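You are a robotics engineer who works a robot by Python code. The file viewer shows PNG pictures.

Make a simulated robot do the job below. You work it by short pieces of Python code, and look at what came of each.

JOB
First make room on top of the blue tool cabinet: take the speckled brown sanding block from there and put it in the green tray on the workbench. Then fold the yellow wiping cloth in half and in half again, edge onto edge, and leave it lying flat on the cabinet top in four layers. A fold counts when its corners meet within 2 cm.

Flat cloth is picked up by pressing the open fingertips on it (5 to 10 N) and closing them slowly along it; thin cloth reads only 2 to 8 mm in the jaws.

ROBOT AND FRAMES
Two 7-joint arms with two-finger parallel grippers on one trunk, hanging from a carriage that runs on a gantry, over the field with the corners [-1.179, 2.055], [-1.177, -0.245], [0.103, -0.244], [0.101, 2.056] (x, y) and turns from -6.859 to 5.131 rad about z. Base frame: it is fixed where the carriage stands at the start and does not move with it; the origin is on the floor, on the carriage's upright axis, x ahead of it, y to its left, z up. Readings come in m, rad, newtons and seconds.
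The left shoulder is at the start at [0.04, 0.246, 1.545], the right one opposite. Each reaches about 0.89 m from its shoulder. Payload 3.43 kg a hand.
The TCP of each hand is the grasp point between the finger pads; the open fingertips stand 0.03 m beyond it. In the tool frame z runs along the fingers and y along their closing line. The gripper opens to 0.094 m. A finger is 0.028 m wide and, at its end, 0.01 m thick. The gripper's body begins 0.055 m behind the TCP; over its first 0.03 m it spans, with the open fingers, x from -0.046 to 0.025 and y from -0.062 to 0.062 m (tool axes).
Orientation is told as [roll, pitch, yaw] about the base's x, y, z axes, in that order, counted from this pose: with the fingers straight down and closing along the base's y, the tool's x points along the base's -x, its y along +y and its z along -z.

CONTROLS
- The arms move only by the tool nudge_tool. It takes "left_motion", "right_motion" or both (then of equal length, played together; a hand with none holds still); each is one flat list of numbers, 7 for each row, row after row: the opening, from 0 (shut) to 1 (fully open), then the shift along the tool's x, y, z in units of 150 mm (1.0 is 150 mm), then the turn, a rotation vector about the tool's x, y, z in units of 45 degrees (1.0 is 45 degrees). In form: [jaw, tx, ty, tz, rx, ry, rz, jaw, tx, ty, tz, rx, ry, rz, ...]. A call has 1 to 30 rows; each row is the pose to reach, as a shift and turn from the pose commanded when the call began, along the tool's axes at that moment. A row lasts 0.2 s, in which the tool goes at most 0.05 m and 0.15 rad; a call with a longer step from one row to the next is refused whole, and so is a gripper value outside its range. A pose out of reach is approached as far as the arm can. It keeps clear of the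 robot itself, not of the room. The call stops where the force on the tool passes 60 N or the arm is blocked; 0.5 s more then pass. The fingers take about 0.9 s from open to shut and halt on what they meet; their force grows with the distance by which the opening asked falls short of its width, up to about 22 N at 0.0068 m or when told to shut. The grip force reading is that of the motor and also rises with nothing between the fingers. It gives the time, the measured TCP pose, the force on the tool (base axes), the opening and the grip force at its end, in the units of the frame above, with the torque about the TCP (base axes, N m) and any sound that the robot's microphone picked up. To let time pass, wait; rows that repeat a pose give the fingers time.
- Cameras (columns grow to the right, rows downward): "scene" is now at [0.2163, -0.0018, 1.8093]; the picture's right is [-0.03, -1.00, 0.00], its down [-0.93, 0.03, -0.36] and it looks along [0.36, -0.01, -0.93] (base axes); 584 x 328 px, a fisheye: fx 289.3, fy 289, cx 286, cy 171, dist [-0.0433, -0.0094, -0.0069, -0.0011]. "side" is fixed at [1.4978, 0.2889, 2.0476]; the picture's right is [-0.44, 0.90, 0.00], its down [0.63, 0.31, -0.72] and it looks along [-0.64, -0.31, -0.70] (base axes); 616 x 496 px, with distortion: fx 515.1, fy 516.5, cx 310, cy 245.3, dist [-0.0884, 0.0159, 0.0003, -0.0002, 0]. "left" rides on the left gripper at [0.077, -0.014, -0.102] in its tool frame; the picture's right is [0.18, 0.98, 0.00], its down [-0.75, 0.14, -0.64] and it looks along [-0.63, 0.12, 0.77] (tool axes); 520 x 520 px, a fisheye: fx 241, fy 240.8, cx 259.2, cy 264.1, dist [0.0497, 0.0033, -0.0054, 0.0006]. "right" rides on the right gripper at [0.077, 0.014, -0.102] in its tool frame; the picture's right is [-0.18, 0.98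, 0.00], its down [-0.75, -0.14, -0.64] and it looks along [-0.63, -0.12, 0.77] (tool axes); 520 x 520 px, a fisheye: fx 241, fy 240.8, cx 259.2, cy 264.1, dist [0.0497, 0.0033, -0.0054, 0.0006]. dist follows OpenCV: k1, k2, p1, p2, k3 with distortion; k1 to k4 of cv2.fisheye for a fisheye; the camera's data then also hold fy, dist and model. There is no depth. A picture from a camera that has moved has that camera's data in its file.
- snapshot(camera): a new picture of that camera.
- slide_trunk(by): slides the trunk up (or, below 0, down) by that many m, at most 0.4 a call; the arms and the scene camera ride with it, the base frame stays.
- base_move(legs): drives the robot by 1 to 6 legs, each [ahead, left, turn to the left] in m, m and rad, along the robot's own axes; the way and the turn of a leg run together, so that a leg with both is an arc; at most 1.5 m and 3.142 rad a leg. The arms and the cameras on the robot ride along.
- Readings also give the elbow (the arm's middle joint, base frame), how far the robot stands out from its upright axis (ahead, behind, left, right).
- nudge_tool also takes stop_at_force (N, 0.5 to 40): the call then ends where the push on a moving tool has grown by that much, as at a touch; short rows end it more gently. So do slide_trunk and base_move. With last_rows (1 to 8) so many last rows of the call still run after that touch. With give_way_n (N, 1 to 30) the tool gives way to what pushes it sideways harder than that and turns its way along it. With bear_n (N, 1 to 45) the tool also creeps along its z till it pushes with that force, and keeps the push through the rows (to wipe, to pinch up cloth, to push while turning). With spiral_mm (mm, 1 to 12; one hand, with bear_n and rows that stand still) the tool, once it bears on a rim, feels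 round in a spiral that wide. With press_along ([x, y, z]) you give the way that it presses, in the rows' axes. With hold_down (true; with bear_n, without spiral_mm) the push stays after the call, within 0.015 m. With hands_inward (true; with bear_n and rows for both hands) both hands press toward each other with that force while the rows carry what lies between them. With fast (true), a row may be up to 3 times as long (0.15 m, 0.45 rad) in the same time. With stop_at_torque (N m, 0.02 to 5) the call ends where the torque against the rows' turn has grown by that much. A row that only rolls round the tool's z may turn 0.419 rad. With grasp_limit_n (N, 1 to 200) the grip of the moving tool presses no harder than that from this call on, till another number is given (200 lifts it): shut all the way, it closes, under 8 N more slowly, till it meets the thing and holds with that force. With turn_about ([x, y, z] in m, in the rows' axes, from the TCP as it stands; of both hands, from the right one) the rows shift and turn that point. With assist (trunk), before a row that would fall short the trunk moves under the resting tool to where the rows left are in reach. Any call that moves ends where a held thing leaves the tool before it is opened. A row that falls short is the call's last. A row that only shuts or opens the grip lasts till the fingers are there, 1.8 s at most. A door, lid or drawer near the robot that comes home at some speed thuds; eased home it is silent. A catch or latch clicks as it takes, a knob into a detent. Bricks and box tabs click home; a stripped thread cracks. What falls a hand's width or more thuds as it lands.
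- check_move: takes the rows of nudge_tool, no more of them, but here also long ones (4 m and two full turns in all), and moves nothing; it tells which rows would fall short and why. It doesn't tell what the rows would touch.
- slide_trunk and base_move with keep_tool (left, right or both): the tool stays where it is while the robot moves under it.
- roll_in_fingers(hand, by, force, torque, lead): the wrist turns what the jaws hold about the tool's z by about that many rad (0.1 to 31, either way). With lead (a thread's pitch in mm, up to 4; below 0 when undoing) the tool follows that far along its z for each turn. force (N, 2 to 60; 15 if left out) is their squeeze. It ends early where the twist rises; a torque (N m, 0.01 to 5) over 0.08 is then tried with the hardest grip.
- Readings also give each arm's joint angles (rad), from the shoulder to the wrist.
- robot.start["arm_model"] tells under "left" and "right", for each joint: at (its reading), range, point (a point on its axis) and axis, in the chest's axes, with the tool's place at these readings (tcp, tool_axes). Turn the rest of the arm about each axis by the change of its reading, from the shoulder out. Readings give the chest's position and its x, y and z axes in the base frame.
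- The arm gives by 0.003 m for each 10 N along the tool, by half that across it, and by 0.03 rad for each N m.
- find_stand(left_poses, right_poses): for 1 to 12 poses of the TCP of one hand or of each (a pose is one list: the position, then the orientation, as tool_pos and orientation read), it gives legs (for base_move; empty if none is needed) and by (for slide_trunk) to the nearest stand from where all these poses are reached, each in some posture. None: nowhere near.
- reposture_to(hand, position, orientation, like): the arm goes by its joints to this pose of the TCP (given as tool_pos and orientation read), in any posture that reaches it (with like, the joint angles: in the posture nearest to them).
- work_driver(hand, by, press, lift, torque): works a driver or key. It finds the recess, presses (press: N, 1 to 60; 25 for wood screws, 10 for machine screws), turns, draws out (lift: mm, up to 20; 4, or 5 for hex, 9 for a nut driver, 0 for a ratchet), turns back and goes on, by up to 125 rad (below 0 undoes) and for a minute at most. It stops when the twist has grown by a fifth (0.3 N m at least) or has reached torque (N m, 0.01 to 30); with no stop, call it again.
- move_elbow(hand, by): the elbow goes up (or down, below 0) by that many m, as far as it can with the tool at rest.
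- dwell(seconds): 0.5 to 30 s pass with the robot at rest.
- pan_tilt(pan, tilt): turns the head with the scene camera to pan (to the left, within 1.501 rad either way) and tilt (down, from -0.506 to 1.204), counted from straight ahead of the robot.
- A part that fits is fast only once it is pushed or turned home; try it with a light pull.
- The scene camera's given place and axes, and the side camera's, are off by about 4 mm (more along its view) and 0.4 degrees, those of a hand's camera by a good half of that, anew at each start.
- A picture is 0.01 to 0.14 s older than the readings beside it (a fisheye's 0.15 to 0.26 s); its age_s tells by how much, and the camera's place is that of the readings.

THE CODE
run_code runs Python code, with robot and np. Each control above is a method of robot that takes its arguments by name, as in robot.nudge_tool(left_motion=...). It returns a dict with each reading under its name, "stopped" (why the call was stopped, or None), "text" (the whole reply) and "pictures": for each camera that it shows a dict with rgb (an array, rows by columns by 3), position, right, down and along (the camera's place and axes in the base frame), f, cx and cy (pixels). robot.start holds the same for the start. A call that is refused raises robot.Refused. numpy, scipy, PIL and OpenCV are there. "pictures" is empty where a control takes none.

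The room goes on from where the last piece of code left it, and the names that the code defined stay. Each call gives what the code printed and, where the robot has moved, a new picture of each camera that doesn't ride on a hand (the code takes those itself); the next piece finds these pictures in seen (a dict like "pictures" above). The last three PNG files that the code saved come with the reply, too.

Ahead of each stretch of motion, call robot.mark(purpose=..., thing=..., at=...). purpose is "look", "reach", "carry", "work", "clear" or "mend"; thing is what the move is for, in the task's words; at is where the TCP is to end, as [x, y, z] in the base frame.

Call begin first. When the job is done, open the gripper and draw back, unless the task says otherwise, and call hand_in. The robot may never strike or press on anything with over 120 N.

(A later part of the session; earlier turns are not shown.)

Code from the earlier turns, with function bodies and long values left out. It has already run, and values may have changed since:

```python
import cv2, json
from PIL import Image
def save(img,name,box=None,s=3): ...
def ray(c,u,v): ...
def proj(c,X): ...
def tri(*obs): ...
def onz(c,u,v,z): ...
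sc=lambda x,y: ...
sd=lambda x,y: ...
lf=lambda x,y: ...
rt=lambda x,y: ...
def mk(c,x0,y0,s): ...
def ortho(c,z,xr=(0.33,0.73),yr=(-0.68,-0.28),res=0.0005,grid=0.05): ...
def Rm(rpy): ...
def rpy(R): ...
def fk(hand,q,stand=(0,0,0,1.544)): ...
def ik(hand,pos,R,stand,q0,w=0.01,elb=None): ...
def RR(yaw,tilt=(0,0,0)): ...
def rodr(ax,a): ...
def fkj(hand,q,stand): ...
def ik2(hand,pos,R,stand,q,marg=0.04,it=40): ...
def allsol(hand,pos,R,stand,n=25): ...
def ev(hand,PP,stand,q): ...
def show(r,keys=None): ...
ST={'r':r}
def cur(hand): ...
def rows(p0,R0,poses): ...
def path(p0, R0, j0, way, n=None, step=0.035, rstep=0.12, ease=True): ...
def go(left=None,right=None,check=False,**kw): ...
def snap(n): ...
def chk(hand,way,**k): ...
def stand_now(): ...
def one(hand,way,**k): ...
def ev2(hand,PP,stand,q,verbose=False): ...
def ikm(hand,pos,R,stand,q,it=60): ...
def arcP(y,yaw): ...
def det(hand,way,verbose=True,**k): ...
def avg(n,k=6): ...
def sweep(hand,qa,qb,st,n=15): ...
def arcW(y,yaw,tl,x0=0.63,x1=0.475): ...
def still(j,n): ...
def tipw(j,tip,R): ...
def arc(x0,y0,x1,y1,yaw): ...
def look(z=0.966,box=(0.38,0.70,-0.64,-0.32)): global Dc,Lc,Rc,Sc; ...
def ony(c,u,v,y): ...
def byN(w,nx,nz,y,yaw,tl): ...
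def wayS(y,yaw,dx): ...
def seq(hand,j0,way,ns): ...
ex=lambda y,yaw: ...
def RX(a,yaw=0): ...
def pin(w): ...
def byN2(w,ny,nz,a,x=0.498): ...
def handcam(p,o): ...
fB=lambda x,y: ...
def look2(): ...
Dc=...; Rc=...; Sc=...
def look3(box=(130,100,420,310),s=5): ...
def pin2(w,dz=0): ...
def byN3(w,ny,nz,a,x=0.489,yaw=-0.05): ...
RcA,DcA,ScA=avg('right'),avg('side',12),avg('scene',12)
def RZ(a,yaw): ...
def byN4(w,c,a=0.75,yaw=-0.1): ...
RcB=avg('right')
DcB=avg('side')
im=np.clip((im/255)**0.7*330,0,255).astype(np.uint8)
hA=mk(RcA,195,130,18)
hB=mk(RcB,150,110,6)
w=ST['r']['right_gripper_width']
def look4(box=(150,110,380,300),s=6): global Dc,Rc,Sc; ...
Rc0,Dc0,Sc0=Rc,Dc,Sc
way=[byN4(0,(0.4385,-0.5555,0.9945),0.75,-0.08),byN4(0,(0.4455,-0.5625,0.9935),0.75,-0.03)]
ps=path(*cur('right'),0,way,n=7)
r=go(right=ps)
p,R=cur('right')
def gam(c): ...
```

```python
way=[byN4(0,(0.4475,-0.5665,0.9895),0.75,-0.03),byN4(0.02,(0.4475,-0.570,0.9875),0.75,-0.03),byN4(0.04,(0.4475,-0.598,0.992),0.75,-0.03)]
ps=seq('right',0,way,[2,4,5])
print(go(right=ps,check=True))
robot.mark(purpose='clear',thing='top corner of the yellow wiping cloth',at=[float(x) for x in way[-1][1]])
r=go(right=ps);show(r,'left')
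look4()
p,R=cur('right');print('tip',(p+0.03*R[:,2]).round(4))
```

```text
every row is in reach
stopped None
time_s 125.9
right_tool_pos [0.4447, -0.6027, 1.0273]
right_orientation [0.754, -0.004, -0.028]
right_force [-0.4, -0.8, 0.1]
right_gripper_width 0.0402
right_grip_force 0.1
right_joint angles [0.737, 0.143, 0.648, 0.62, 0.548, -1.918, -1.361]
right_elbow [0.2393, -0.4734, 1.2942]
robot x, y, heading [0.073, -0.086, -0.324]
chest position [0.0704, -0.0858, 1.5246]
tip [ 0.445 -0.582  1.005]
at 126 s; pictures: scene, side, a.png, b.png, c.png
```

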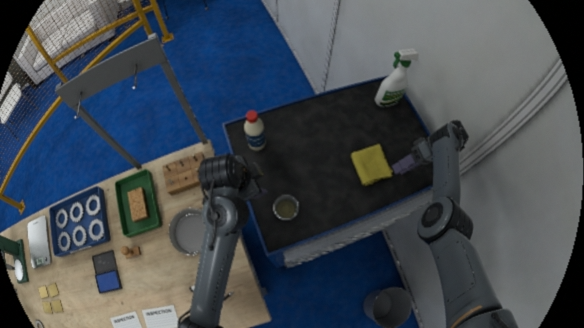

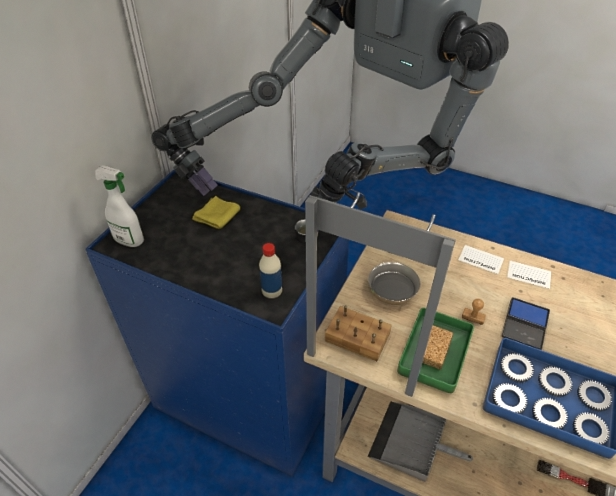

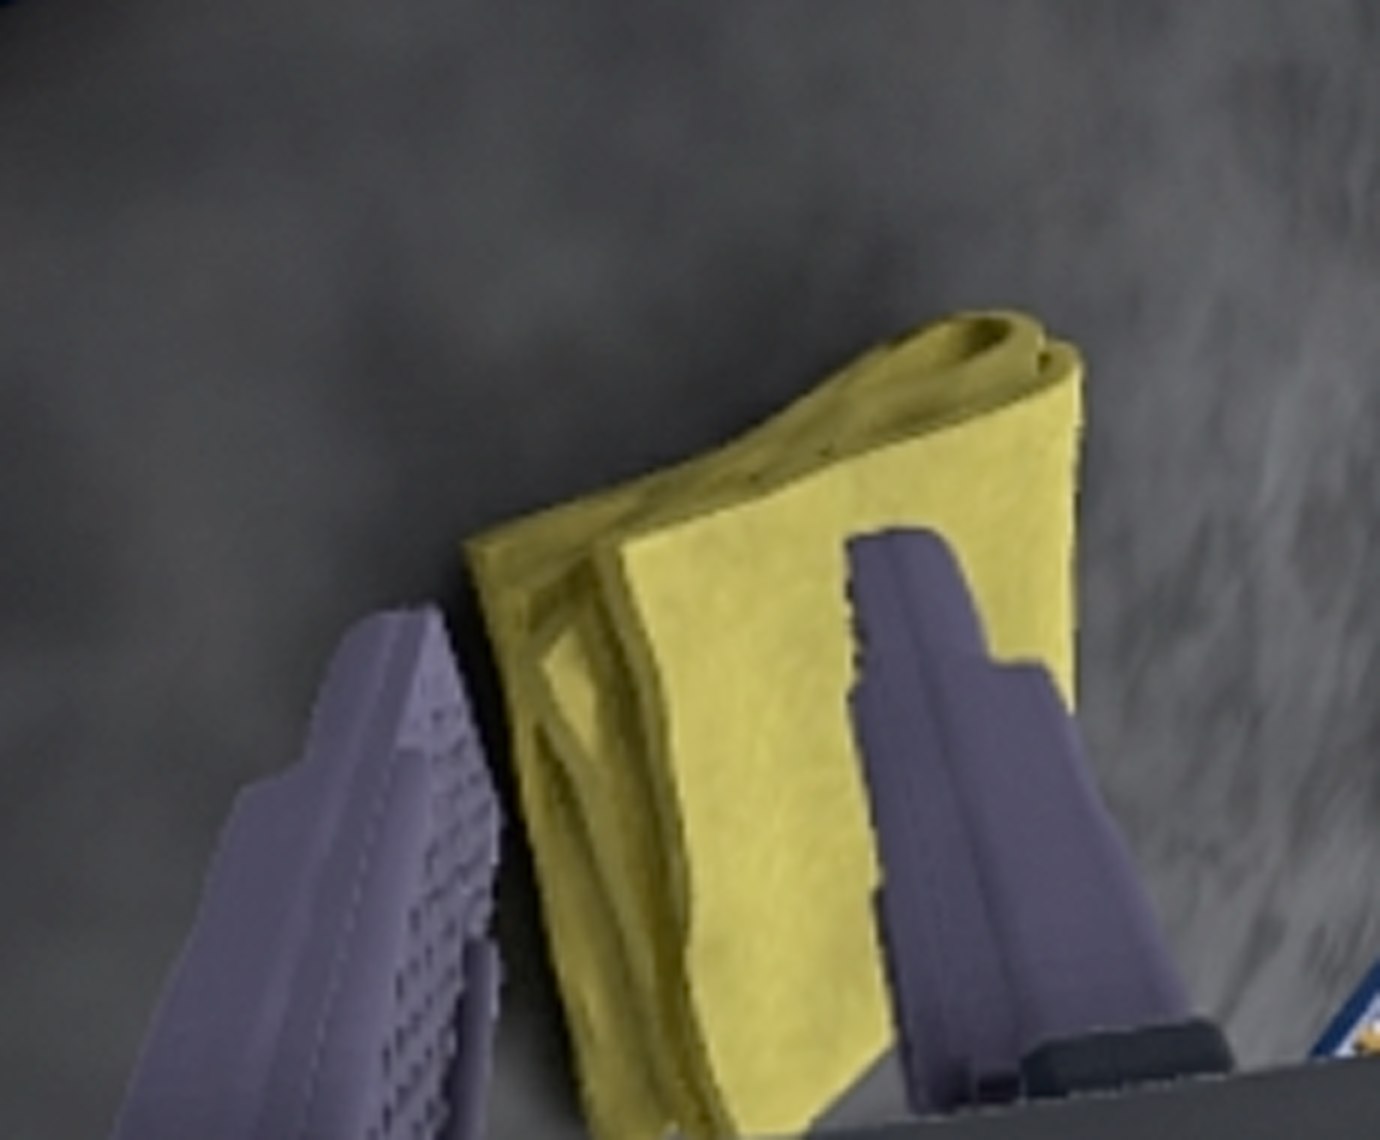

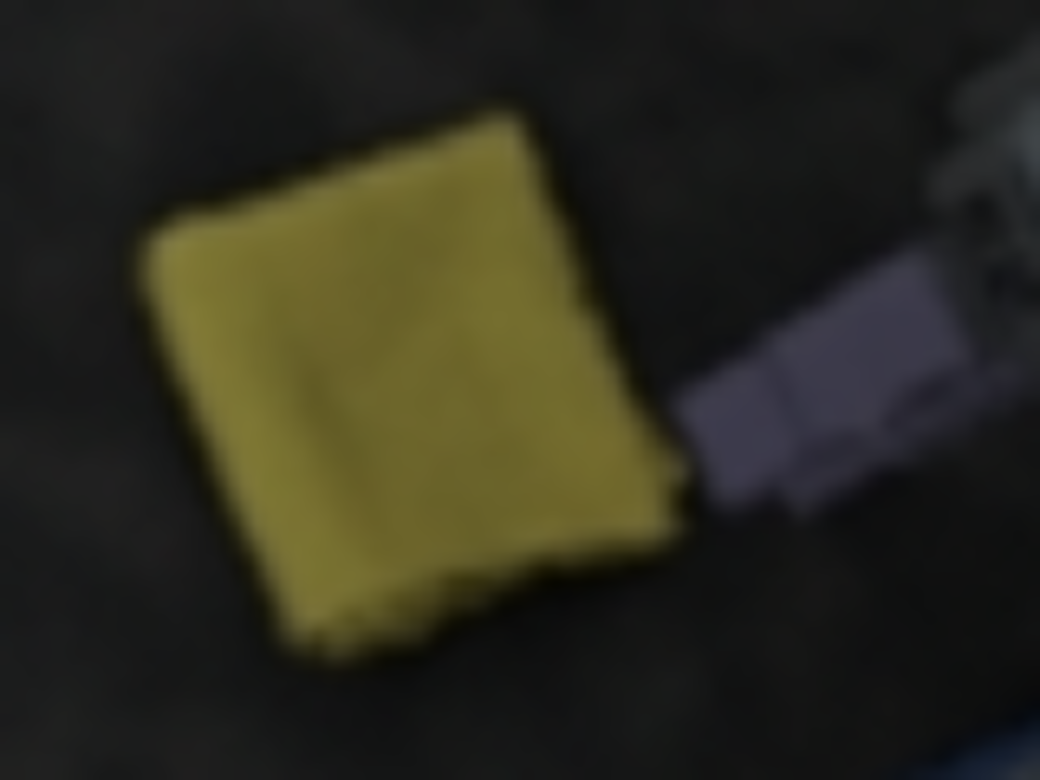

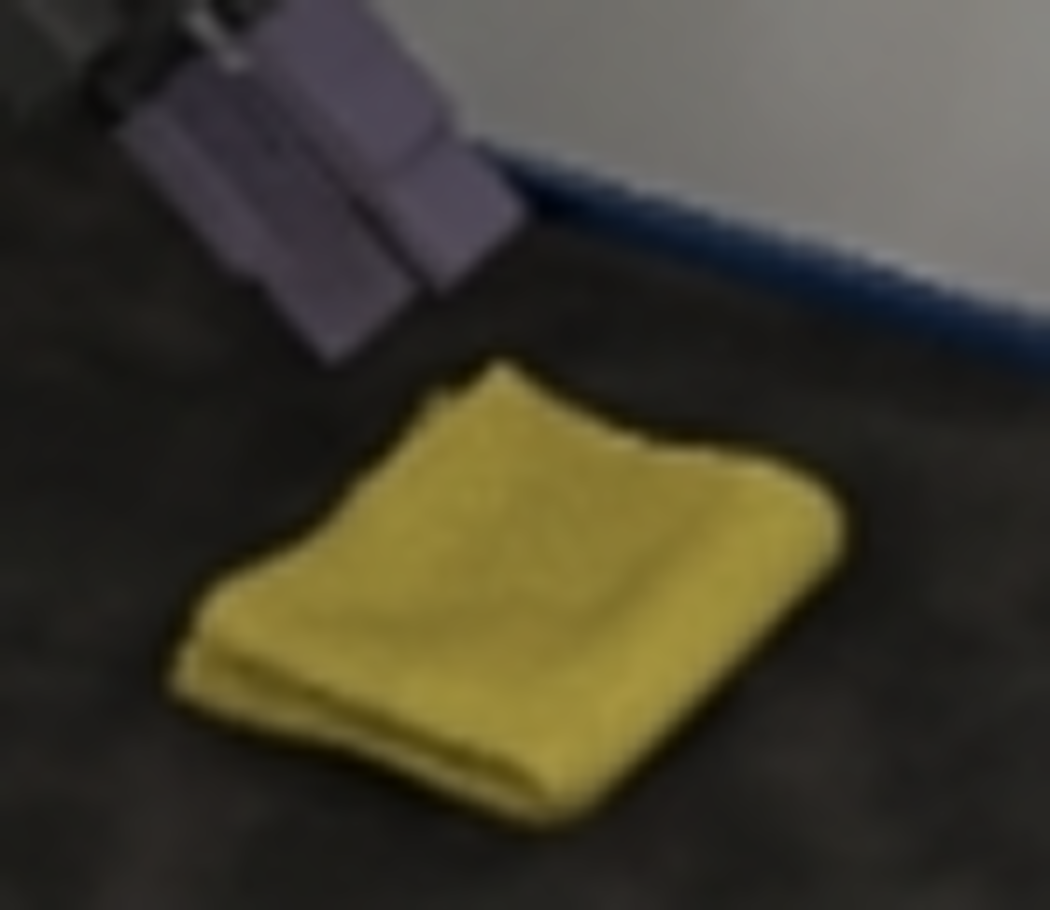

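```python
RcC,DcC,ScC=avg('right',6),avg('side',16),avg('scene',16)
im=np.clip((RcC['rgb']/255.)**0.7*330,0,255).astype(np.uint8)
save(im,'a.png',(215,185,285,255),14)
Image.fromarray(np.hstack([cv2.resize(c_['rgb'][190:208,204:226],None,fx=36,fy=36,interpolation=cv2.INTER_CUBIC) for c_ in (DcB,DcC)])).save('b.png')
hC=mk(RcC,150,110,6)
for n,uv,z0 in (('C4',(622,543),0.985),('C3',(540,662),0.981),('C1',(467,542),0.964)):
    print(n,[onz(*hC(*uv),z0+d) for d in (-0.002,0,0.002)])
s=mk(DcC,180,170,14)
print('now',tri(hC(622,543),s(503,360)),tri(hC(540,662),s(435,398)))
print('before',tri(hB(690,678),s(510,360)),tri(hB(608,820),s(432,400)))
np.set_printoptions(precision=4,suppress=True)
print('before',tri(hA(512,302),hB(690,678))[0],tri(hA(310,655),hB(608,820))[0])
print('now',tri(hC(622,543),s(503,360))[0],tri(hC(540,662),s(435,398))[0])
print('before side',tri(hB(690,678),s(510,360))[0],tri(hB(608,820),s(432,400))[0])
```

```text
C4 [array([ 0.441, -0.566,  0.983]), array([ 0.44 , -0.567,  0.985]), array([ 0.438, -0.569,  0.987])]
C3 [array([ 0.452, -0.579,  0.979]), array([ 0.45 , -0.58 ,  0.981]), array([ 0.449, -0.582,  0.983])]
C1 [array([ 0.441, -0.574,  0.962]), array([ 0.44 , -0.575,  0.964]), array([ 0.439, -0.576,  0.966])]
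now (array([ 0.441, -0.569,  0.986]), [0.0022, 0.0022]) (array([ 0.453, -0.581,  0.979]), [0.0025, 0.0025])
before (array([ 0.44 , -0.569,  0.985]), [0.0012, 0.0012]) (array([ 0.455, -0.582,  0.979]), [0.0015, 0.0015])
before [ 0.4388 -0.5683  0.9853] [ 0.4515 -0.5818  0.9807]
now [ 0.4405 -0.5694  0.9858] [ 0.4529 -0.581   0.9791]
before side [ 0.44   -0.5691  0.985 ] [ 0.4545 -0.582   0.9788]
at 126 s; pictures: a.png, b.png
```

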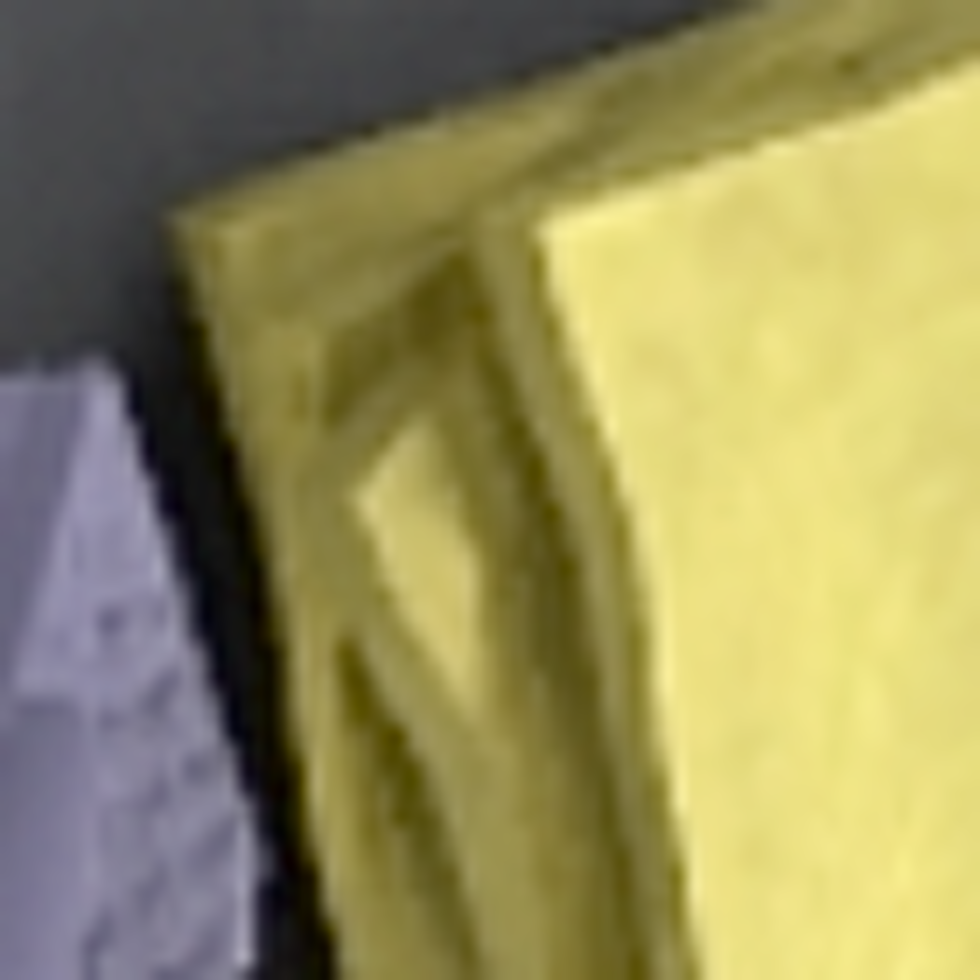

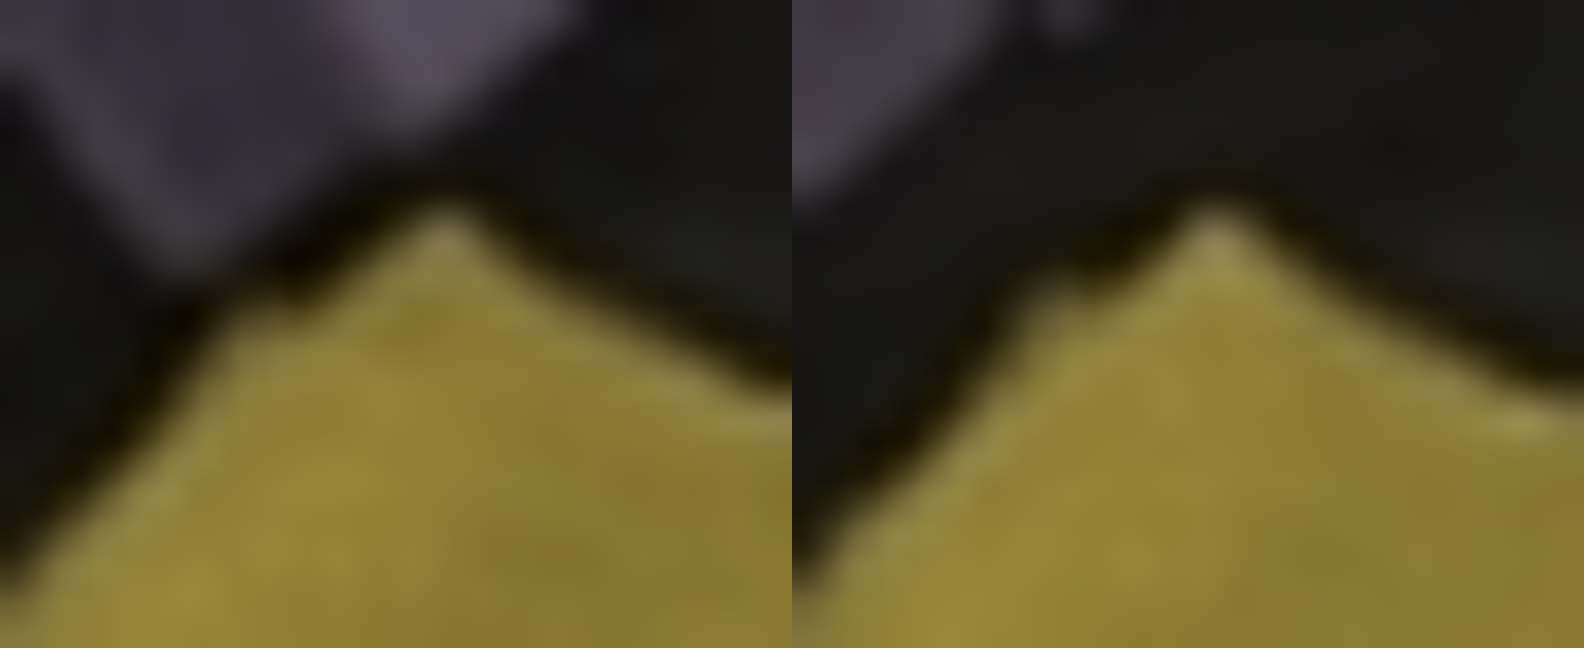

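```python
way=[tipw(0.06,[0.449,-0.560,1.018],RX(0.38,-0.03)),tipw(0.082,[0.4535,-0.5245,1.000],RX(0,-0.03))]
ps=path(*cur('right'),0.04,way,n=10)
print(go(right=ps,check=True))
robot.mark(purpose='reach',thing='yellow wiping cloth',at=[float(x) for x in way[-1][1]])
r=go(right=ps);show(r,'left')
look4((130,130,400,340),5)
RcD=Rc
p,R=cur('right');print('tip',(p+0.03*R[:,2]).round(4))
Image.fromarray(np.hstack([ortho(gam(Rc),z,(0.42,0.58),(-0.61,-0.45),0.0002,0.01) for z in (0.965,0.984)])).save('b.png')
```

```text
every row is in reach
stopped None
time_s 128.2
right_tool_pos [0.4557, -0.5261, 1.0294]
right_orientation [-0.003, 0.0, -0.03]
right_force [-0.4, -0.4, 0.3]
right_gripper_width 0.0824
right_grip_force 0.0
right_joint angles [0.278, 0.086, -0.127, 1.414, 0.815, -1.73, -1.004]
right_elbow [0.1399, -0.3931, 1.2089]
robot x, y, heading [0.073, -0.086, -0.324]
chest position [0.0703, -0.0857, 1.5246]
tip [ 0.4557 -0.5262  0.9994]
at 128 s; pictures: scene, side, a.png, c.png, b.png
```

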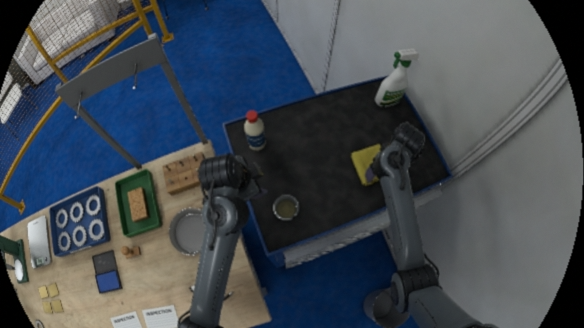

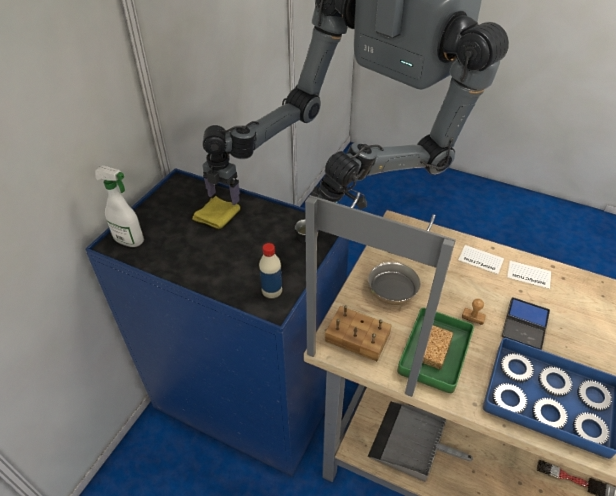

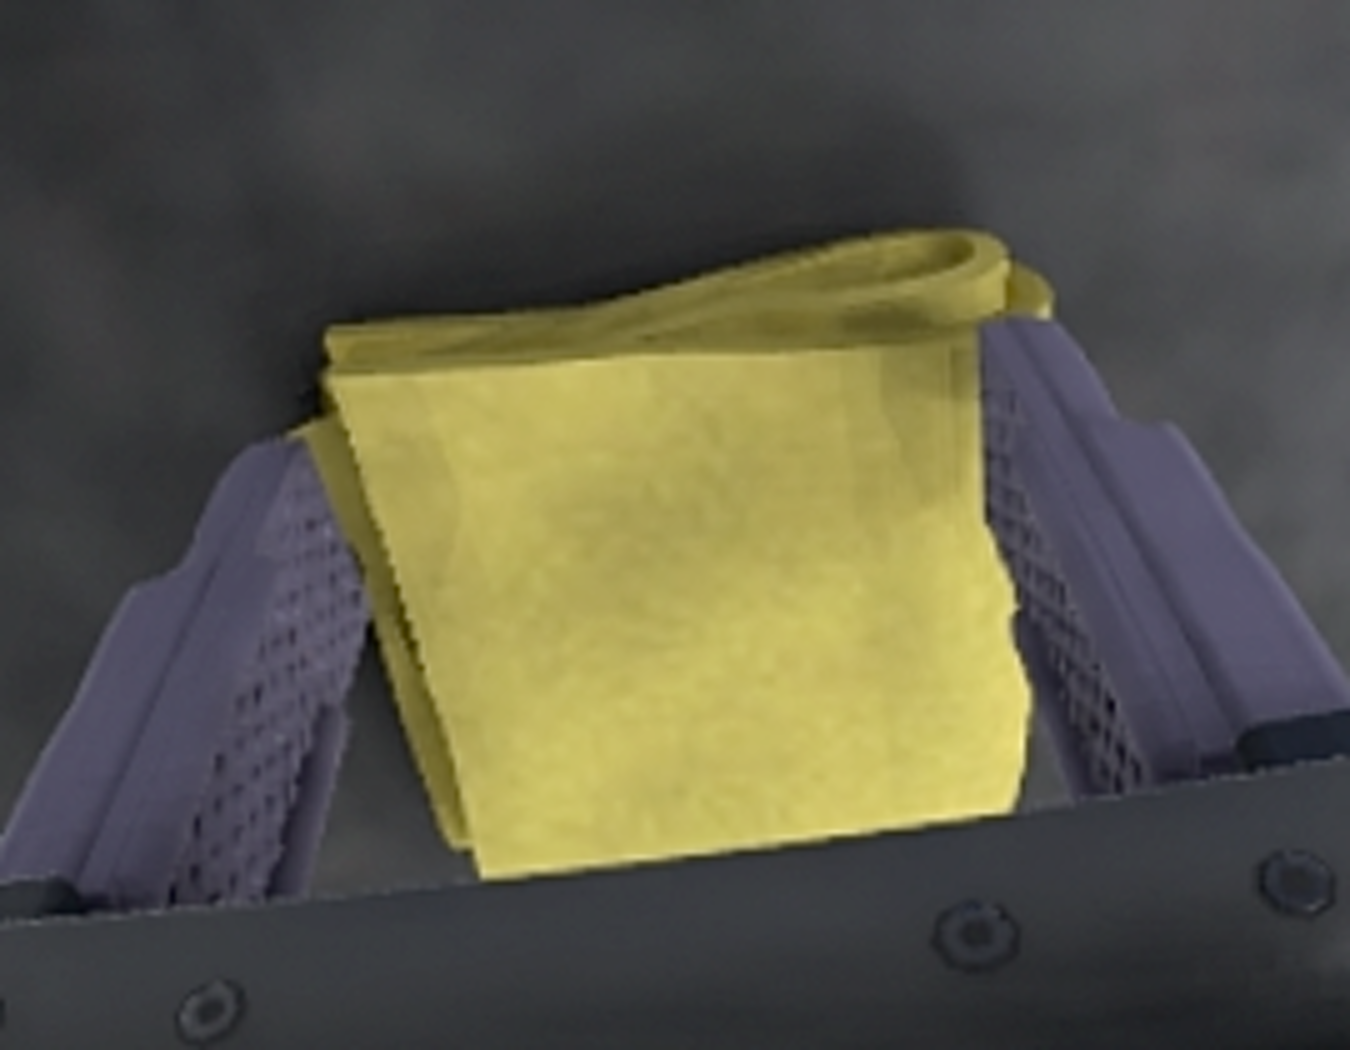

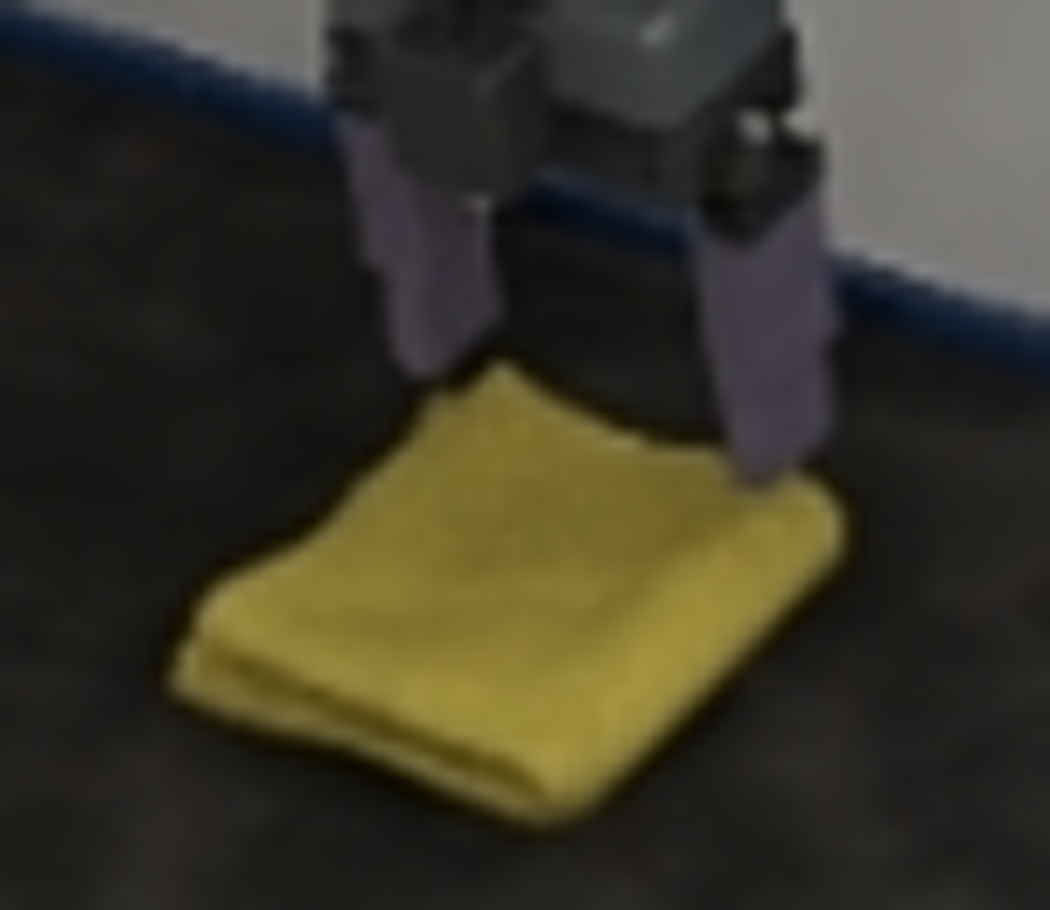

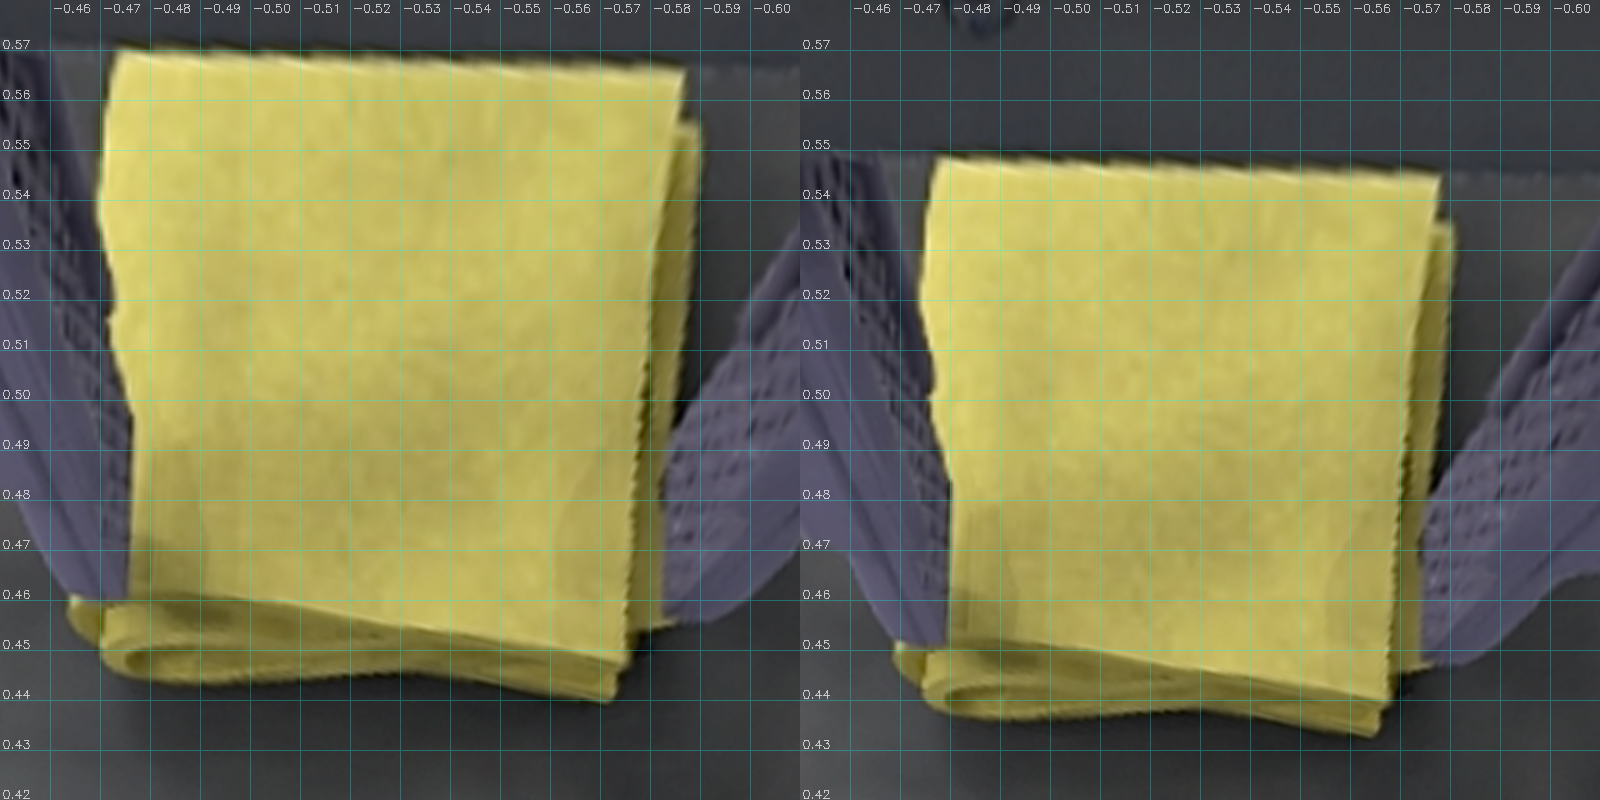

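```python
hD=mk(RcD,130,130,5)
c4=tri(hC(622,543),hD(330,379));c3=tri(hC(540,662),hD(282,436));c1=tri(hC(467,542),hD(325,326))
print(c4,c3,c1,c3[0]-c4[0],np.linalg.norm((c3[0]-c4[0])[:2]))
way=[tipw(0.076,[0.452,-0.5225,0.991],RX(0,-0.03)),tipw(0.076,[0.452,-0.5225,0.978],RX(0,-0.03))]
ps=seq('right',0.082,way,[2,3])
robot.mark(purpose='work',thing='yellow wiping cloth',at=[0.452,-0.5225,1.003])
r=go(right=ps)
r=robot.nudge_tool(right_motion=still(0.076,5),bear_n=7);ST['r']=r;show(r,'left')
look4((130,130,400,340),5)
```

```text
(array([ 0.4399, -0.5668,  0.9846]), [0.0001, 0.0001]) (array([ 0.45  , -0.5795,  0.9796]), [0.0009, 0.0009]) (array([ 0.441 , -0.5736,  0.9611]), [0.0003, 0.0003]) [ 0.0101 -0.0127 -0.005 ] 0.016226521500309333
stopped None
time_s 131.5
right_tool_pos [0.4515, -0.523, 1.0029]
right_orientation [-0.001, -0.001, -0.032]
right_force [0.2, -0.5, 4.6]
right_gripper_width 0.0752
right_grip_force 0.0
right_joint angles [0.262, 0.03, -0.068, 1.358, 0.791, -1.635, -1.026]
right_elbow [0.1375, -0.3787, 1.2073]
robot x, y, heading [0.073, -0.086, -0.324]
chest position [0.0705, -0.086, 1.5246]
at 131 s; pictures: scene, side, a.png, b.png, c.png
```

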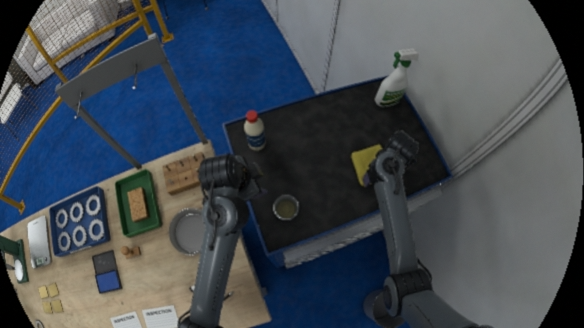

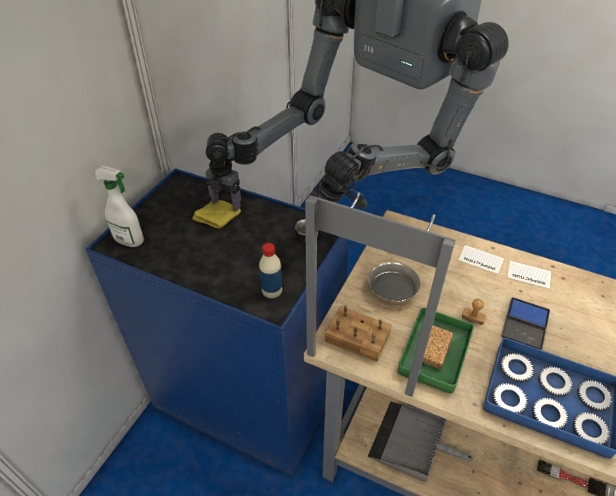

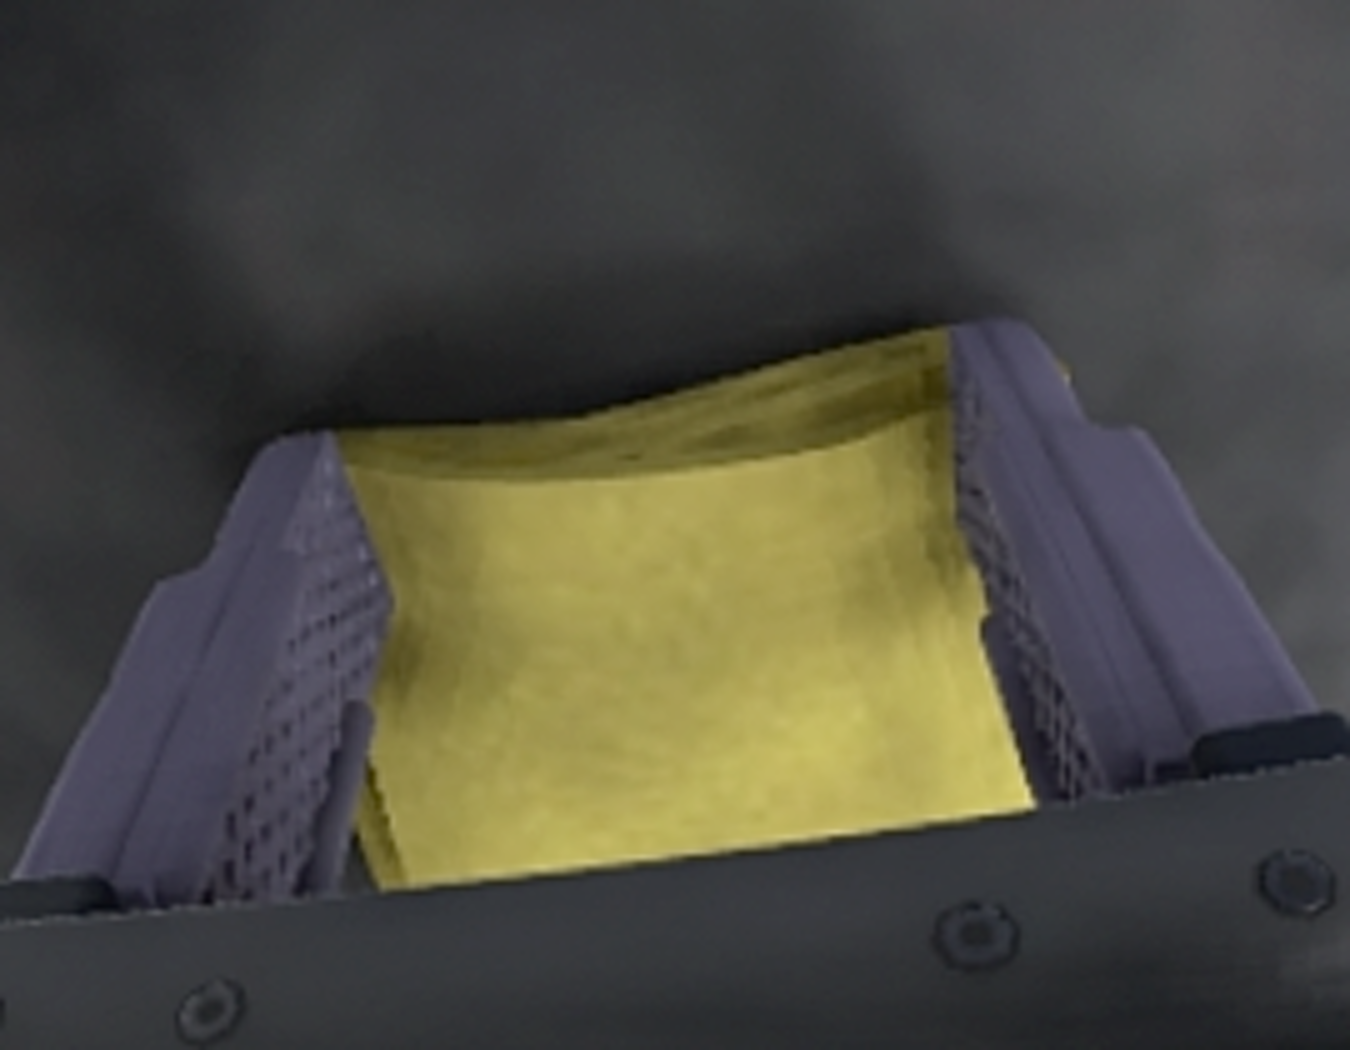

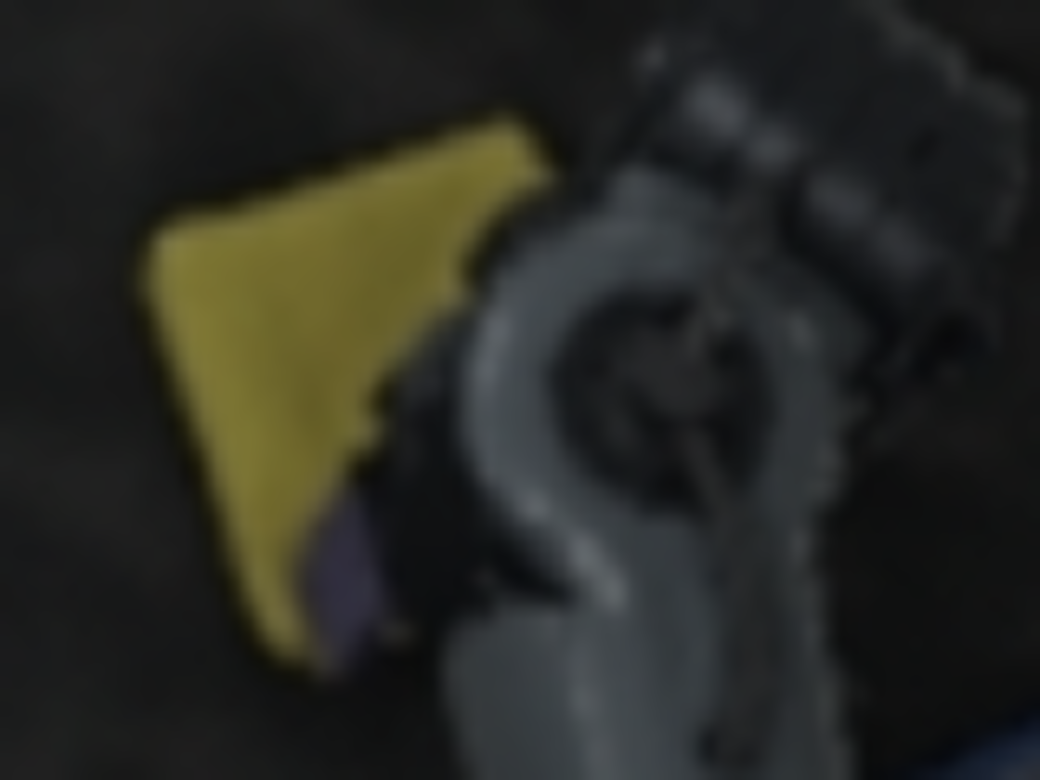

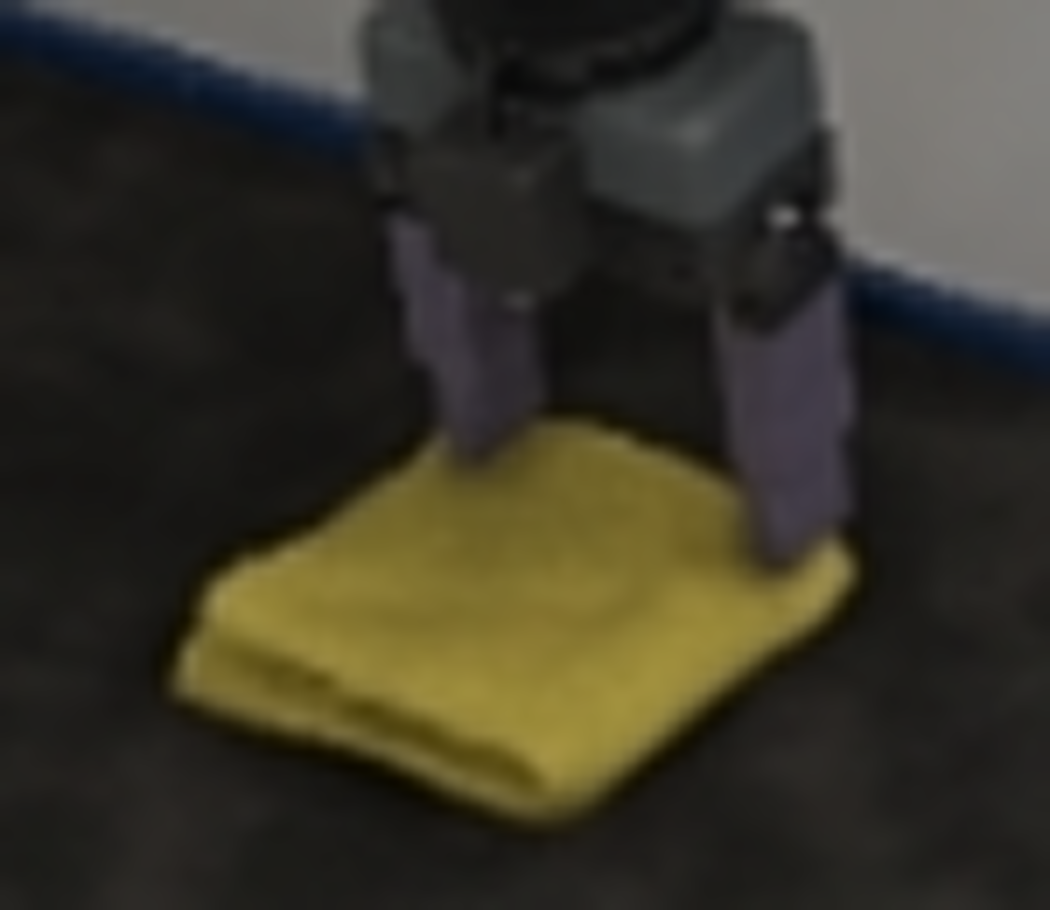

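```python
way=[tipw(0.076,[0.455,-0.5225,0.995],RX(0,-0.03)),tipw(0.076,[0.495,-0.524,1.010],RX(0,-0.03)),tipw(0.076,[0.540,-0.526,1.004],RX(0,-0.03))]
ps=path(*cur('right'),0.076,way,n=9)
print(go(right=ps,check=True))
robot.mark(purpose='reach',thing='yellow wiping cloth',at=[float(x) for x in way[-1][1]])
r=go(right=ps);show(r,'left')
look4((120,20,420,280),4)
RcE,DcE=Rc,Dc
Image.fromarray(np.hstack([ortho(gam(Rc),z,(0.42,0.58),(-0.61,-0.45),0.0002,0.01) for z in (0.963,0.978)])).save('b.png')
```

```text
every row is in reach
stopped None
time_s 133.7
right_tool_pos [0.5414, -0.5249, 1.0318]
right_orientation [0.002, 0.004, -0.032]
right_force [-0.5, 0.0, -0.7]
right_gripper_width 0.0752
right_grip_force 0.0
right_joint angles [0.536, -0.024, -0.061, 1.045, 0.698, -1.588, -0.93]
right_elbow [0.2233, -0.3849, 1.2512]
robot x, y, heading [0.073, -0.086, -0.324]
chest position [0.0704, -0.0858, 1.5246]
at 134 s; pictures: scene, side, a.png, c.png, b.png
```

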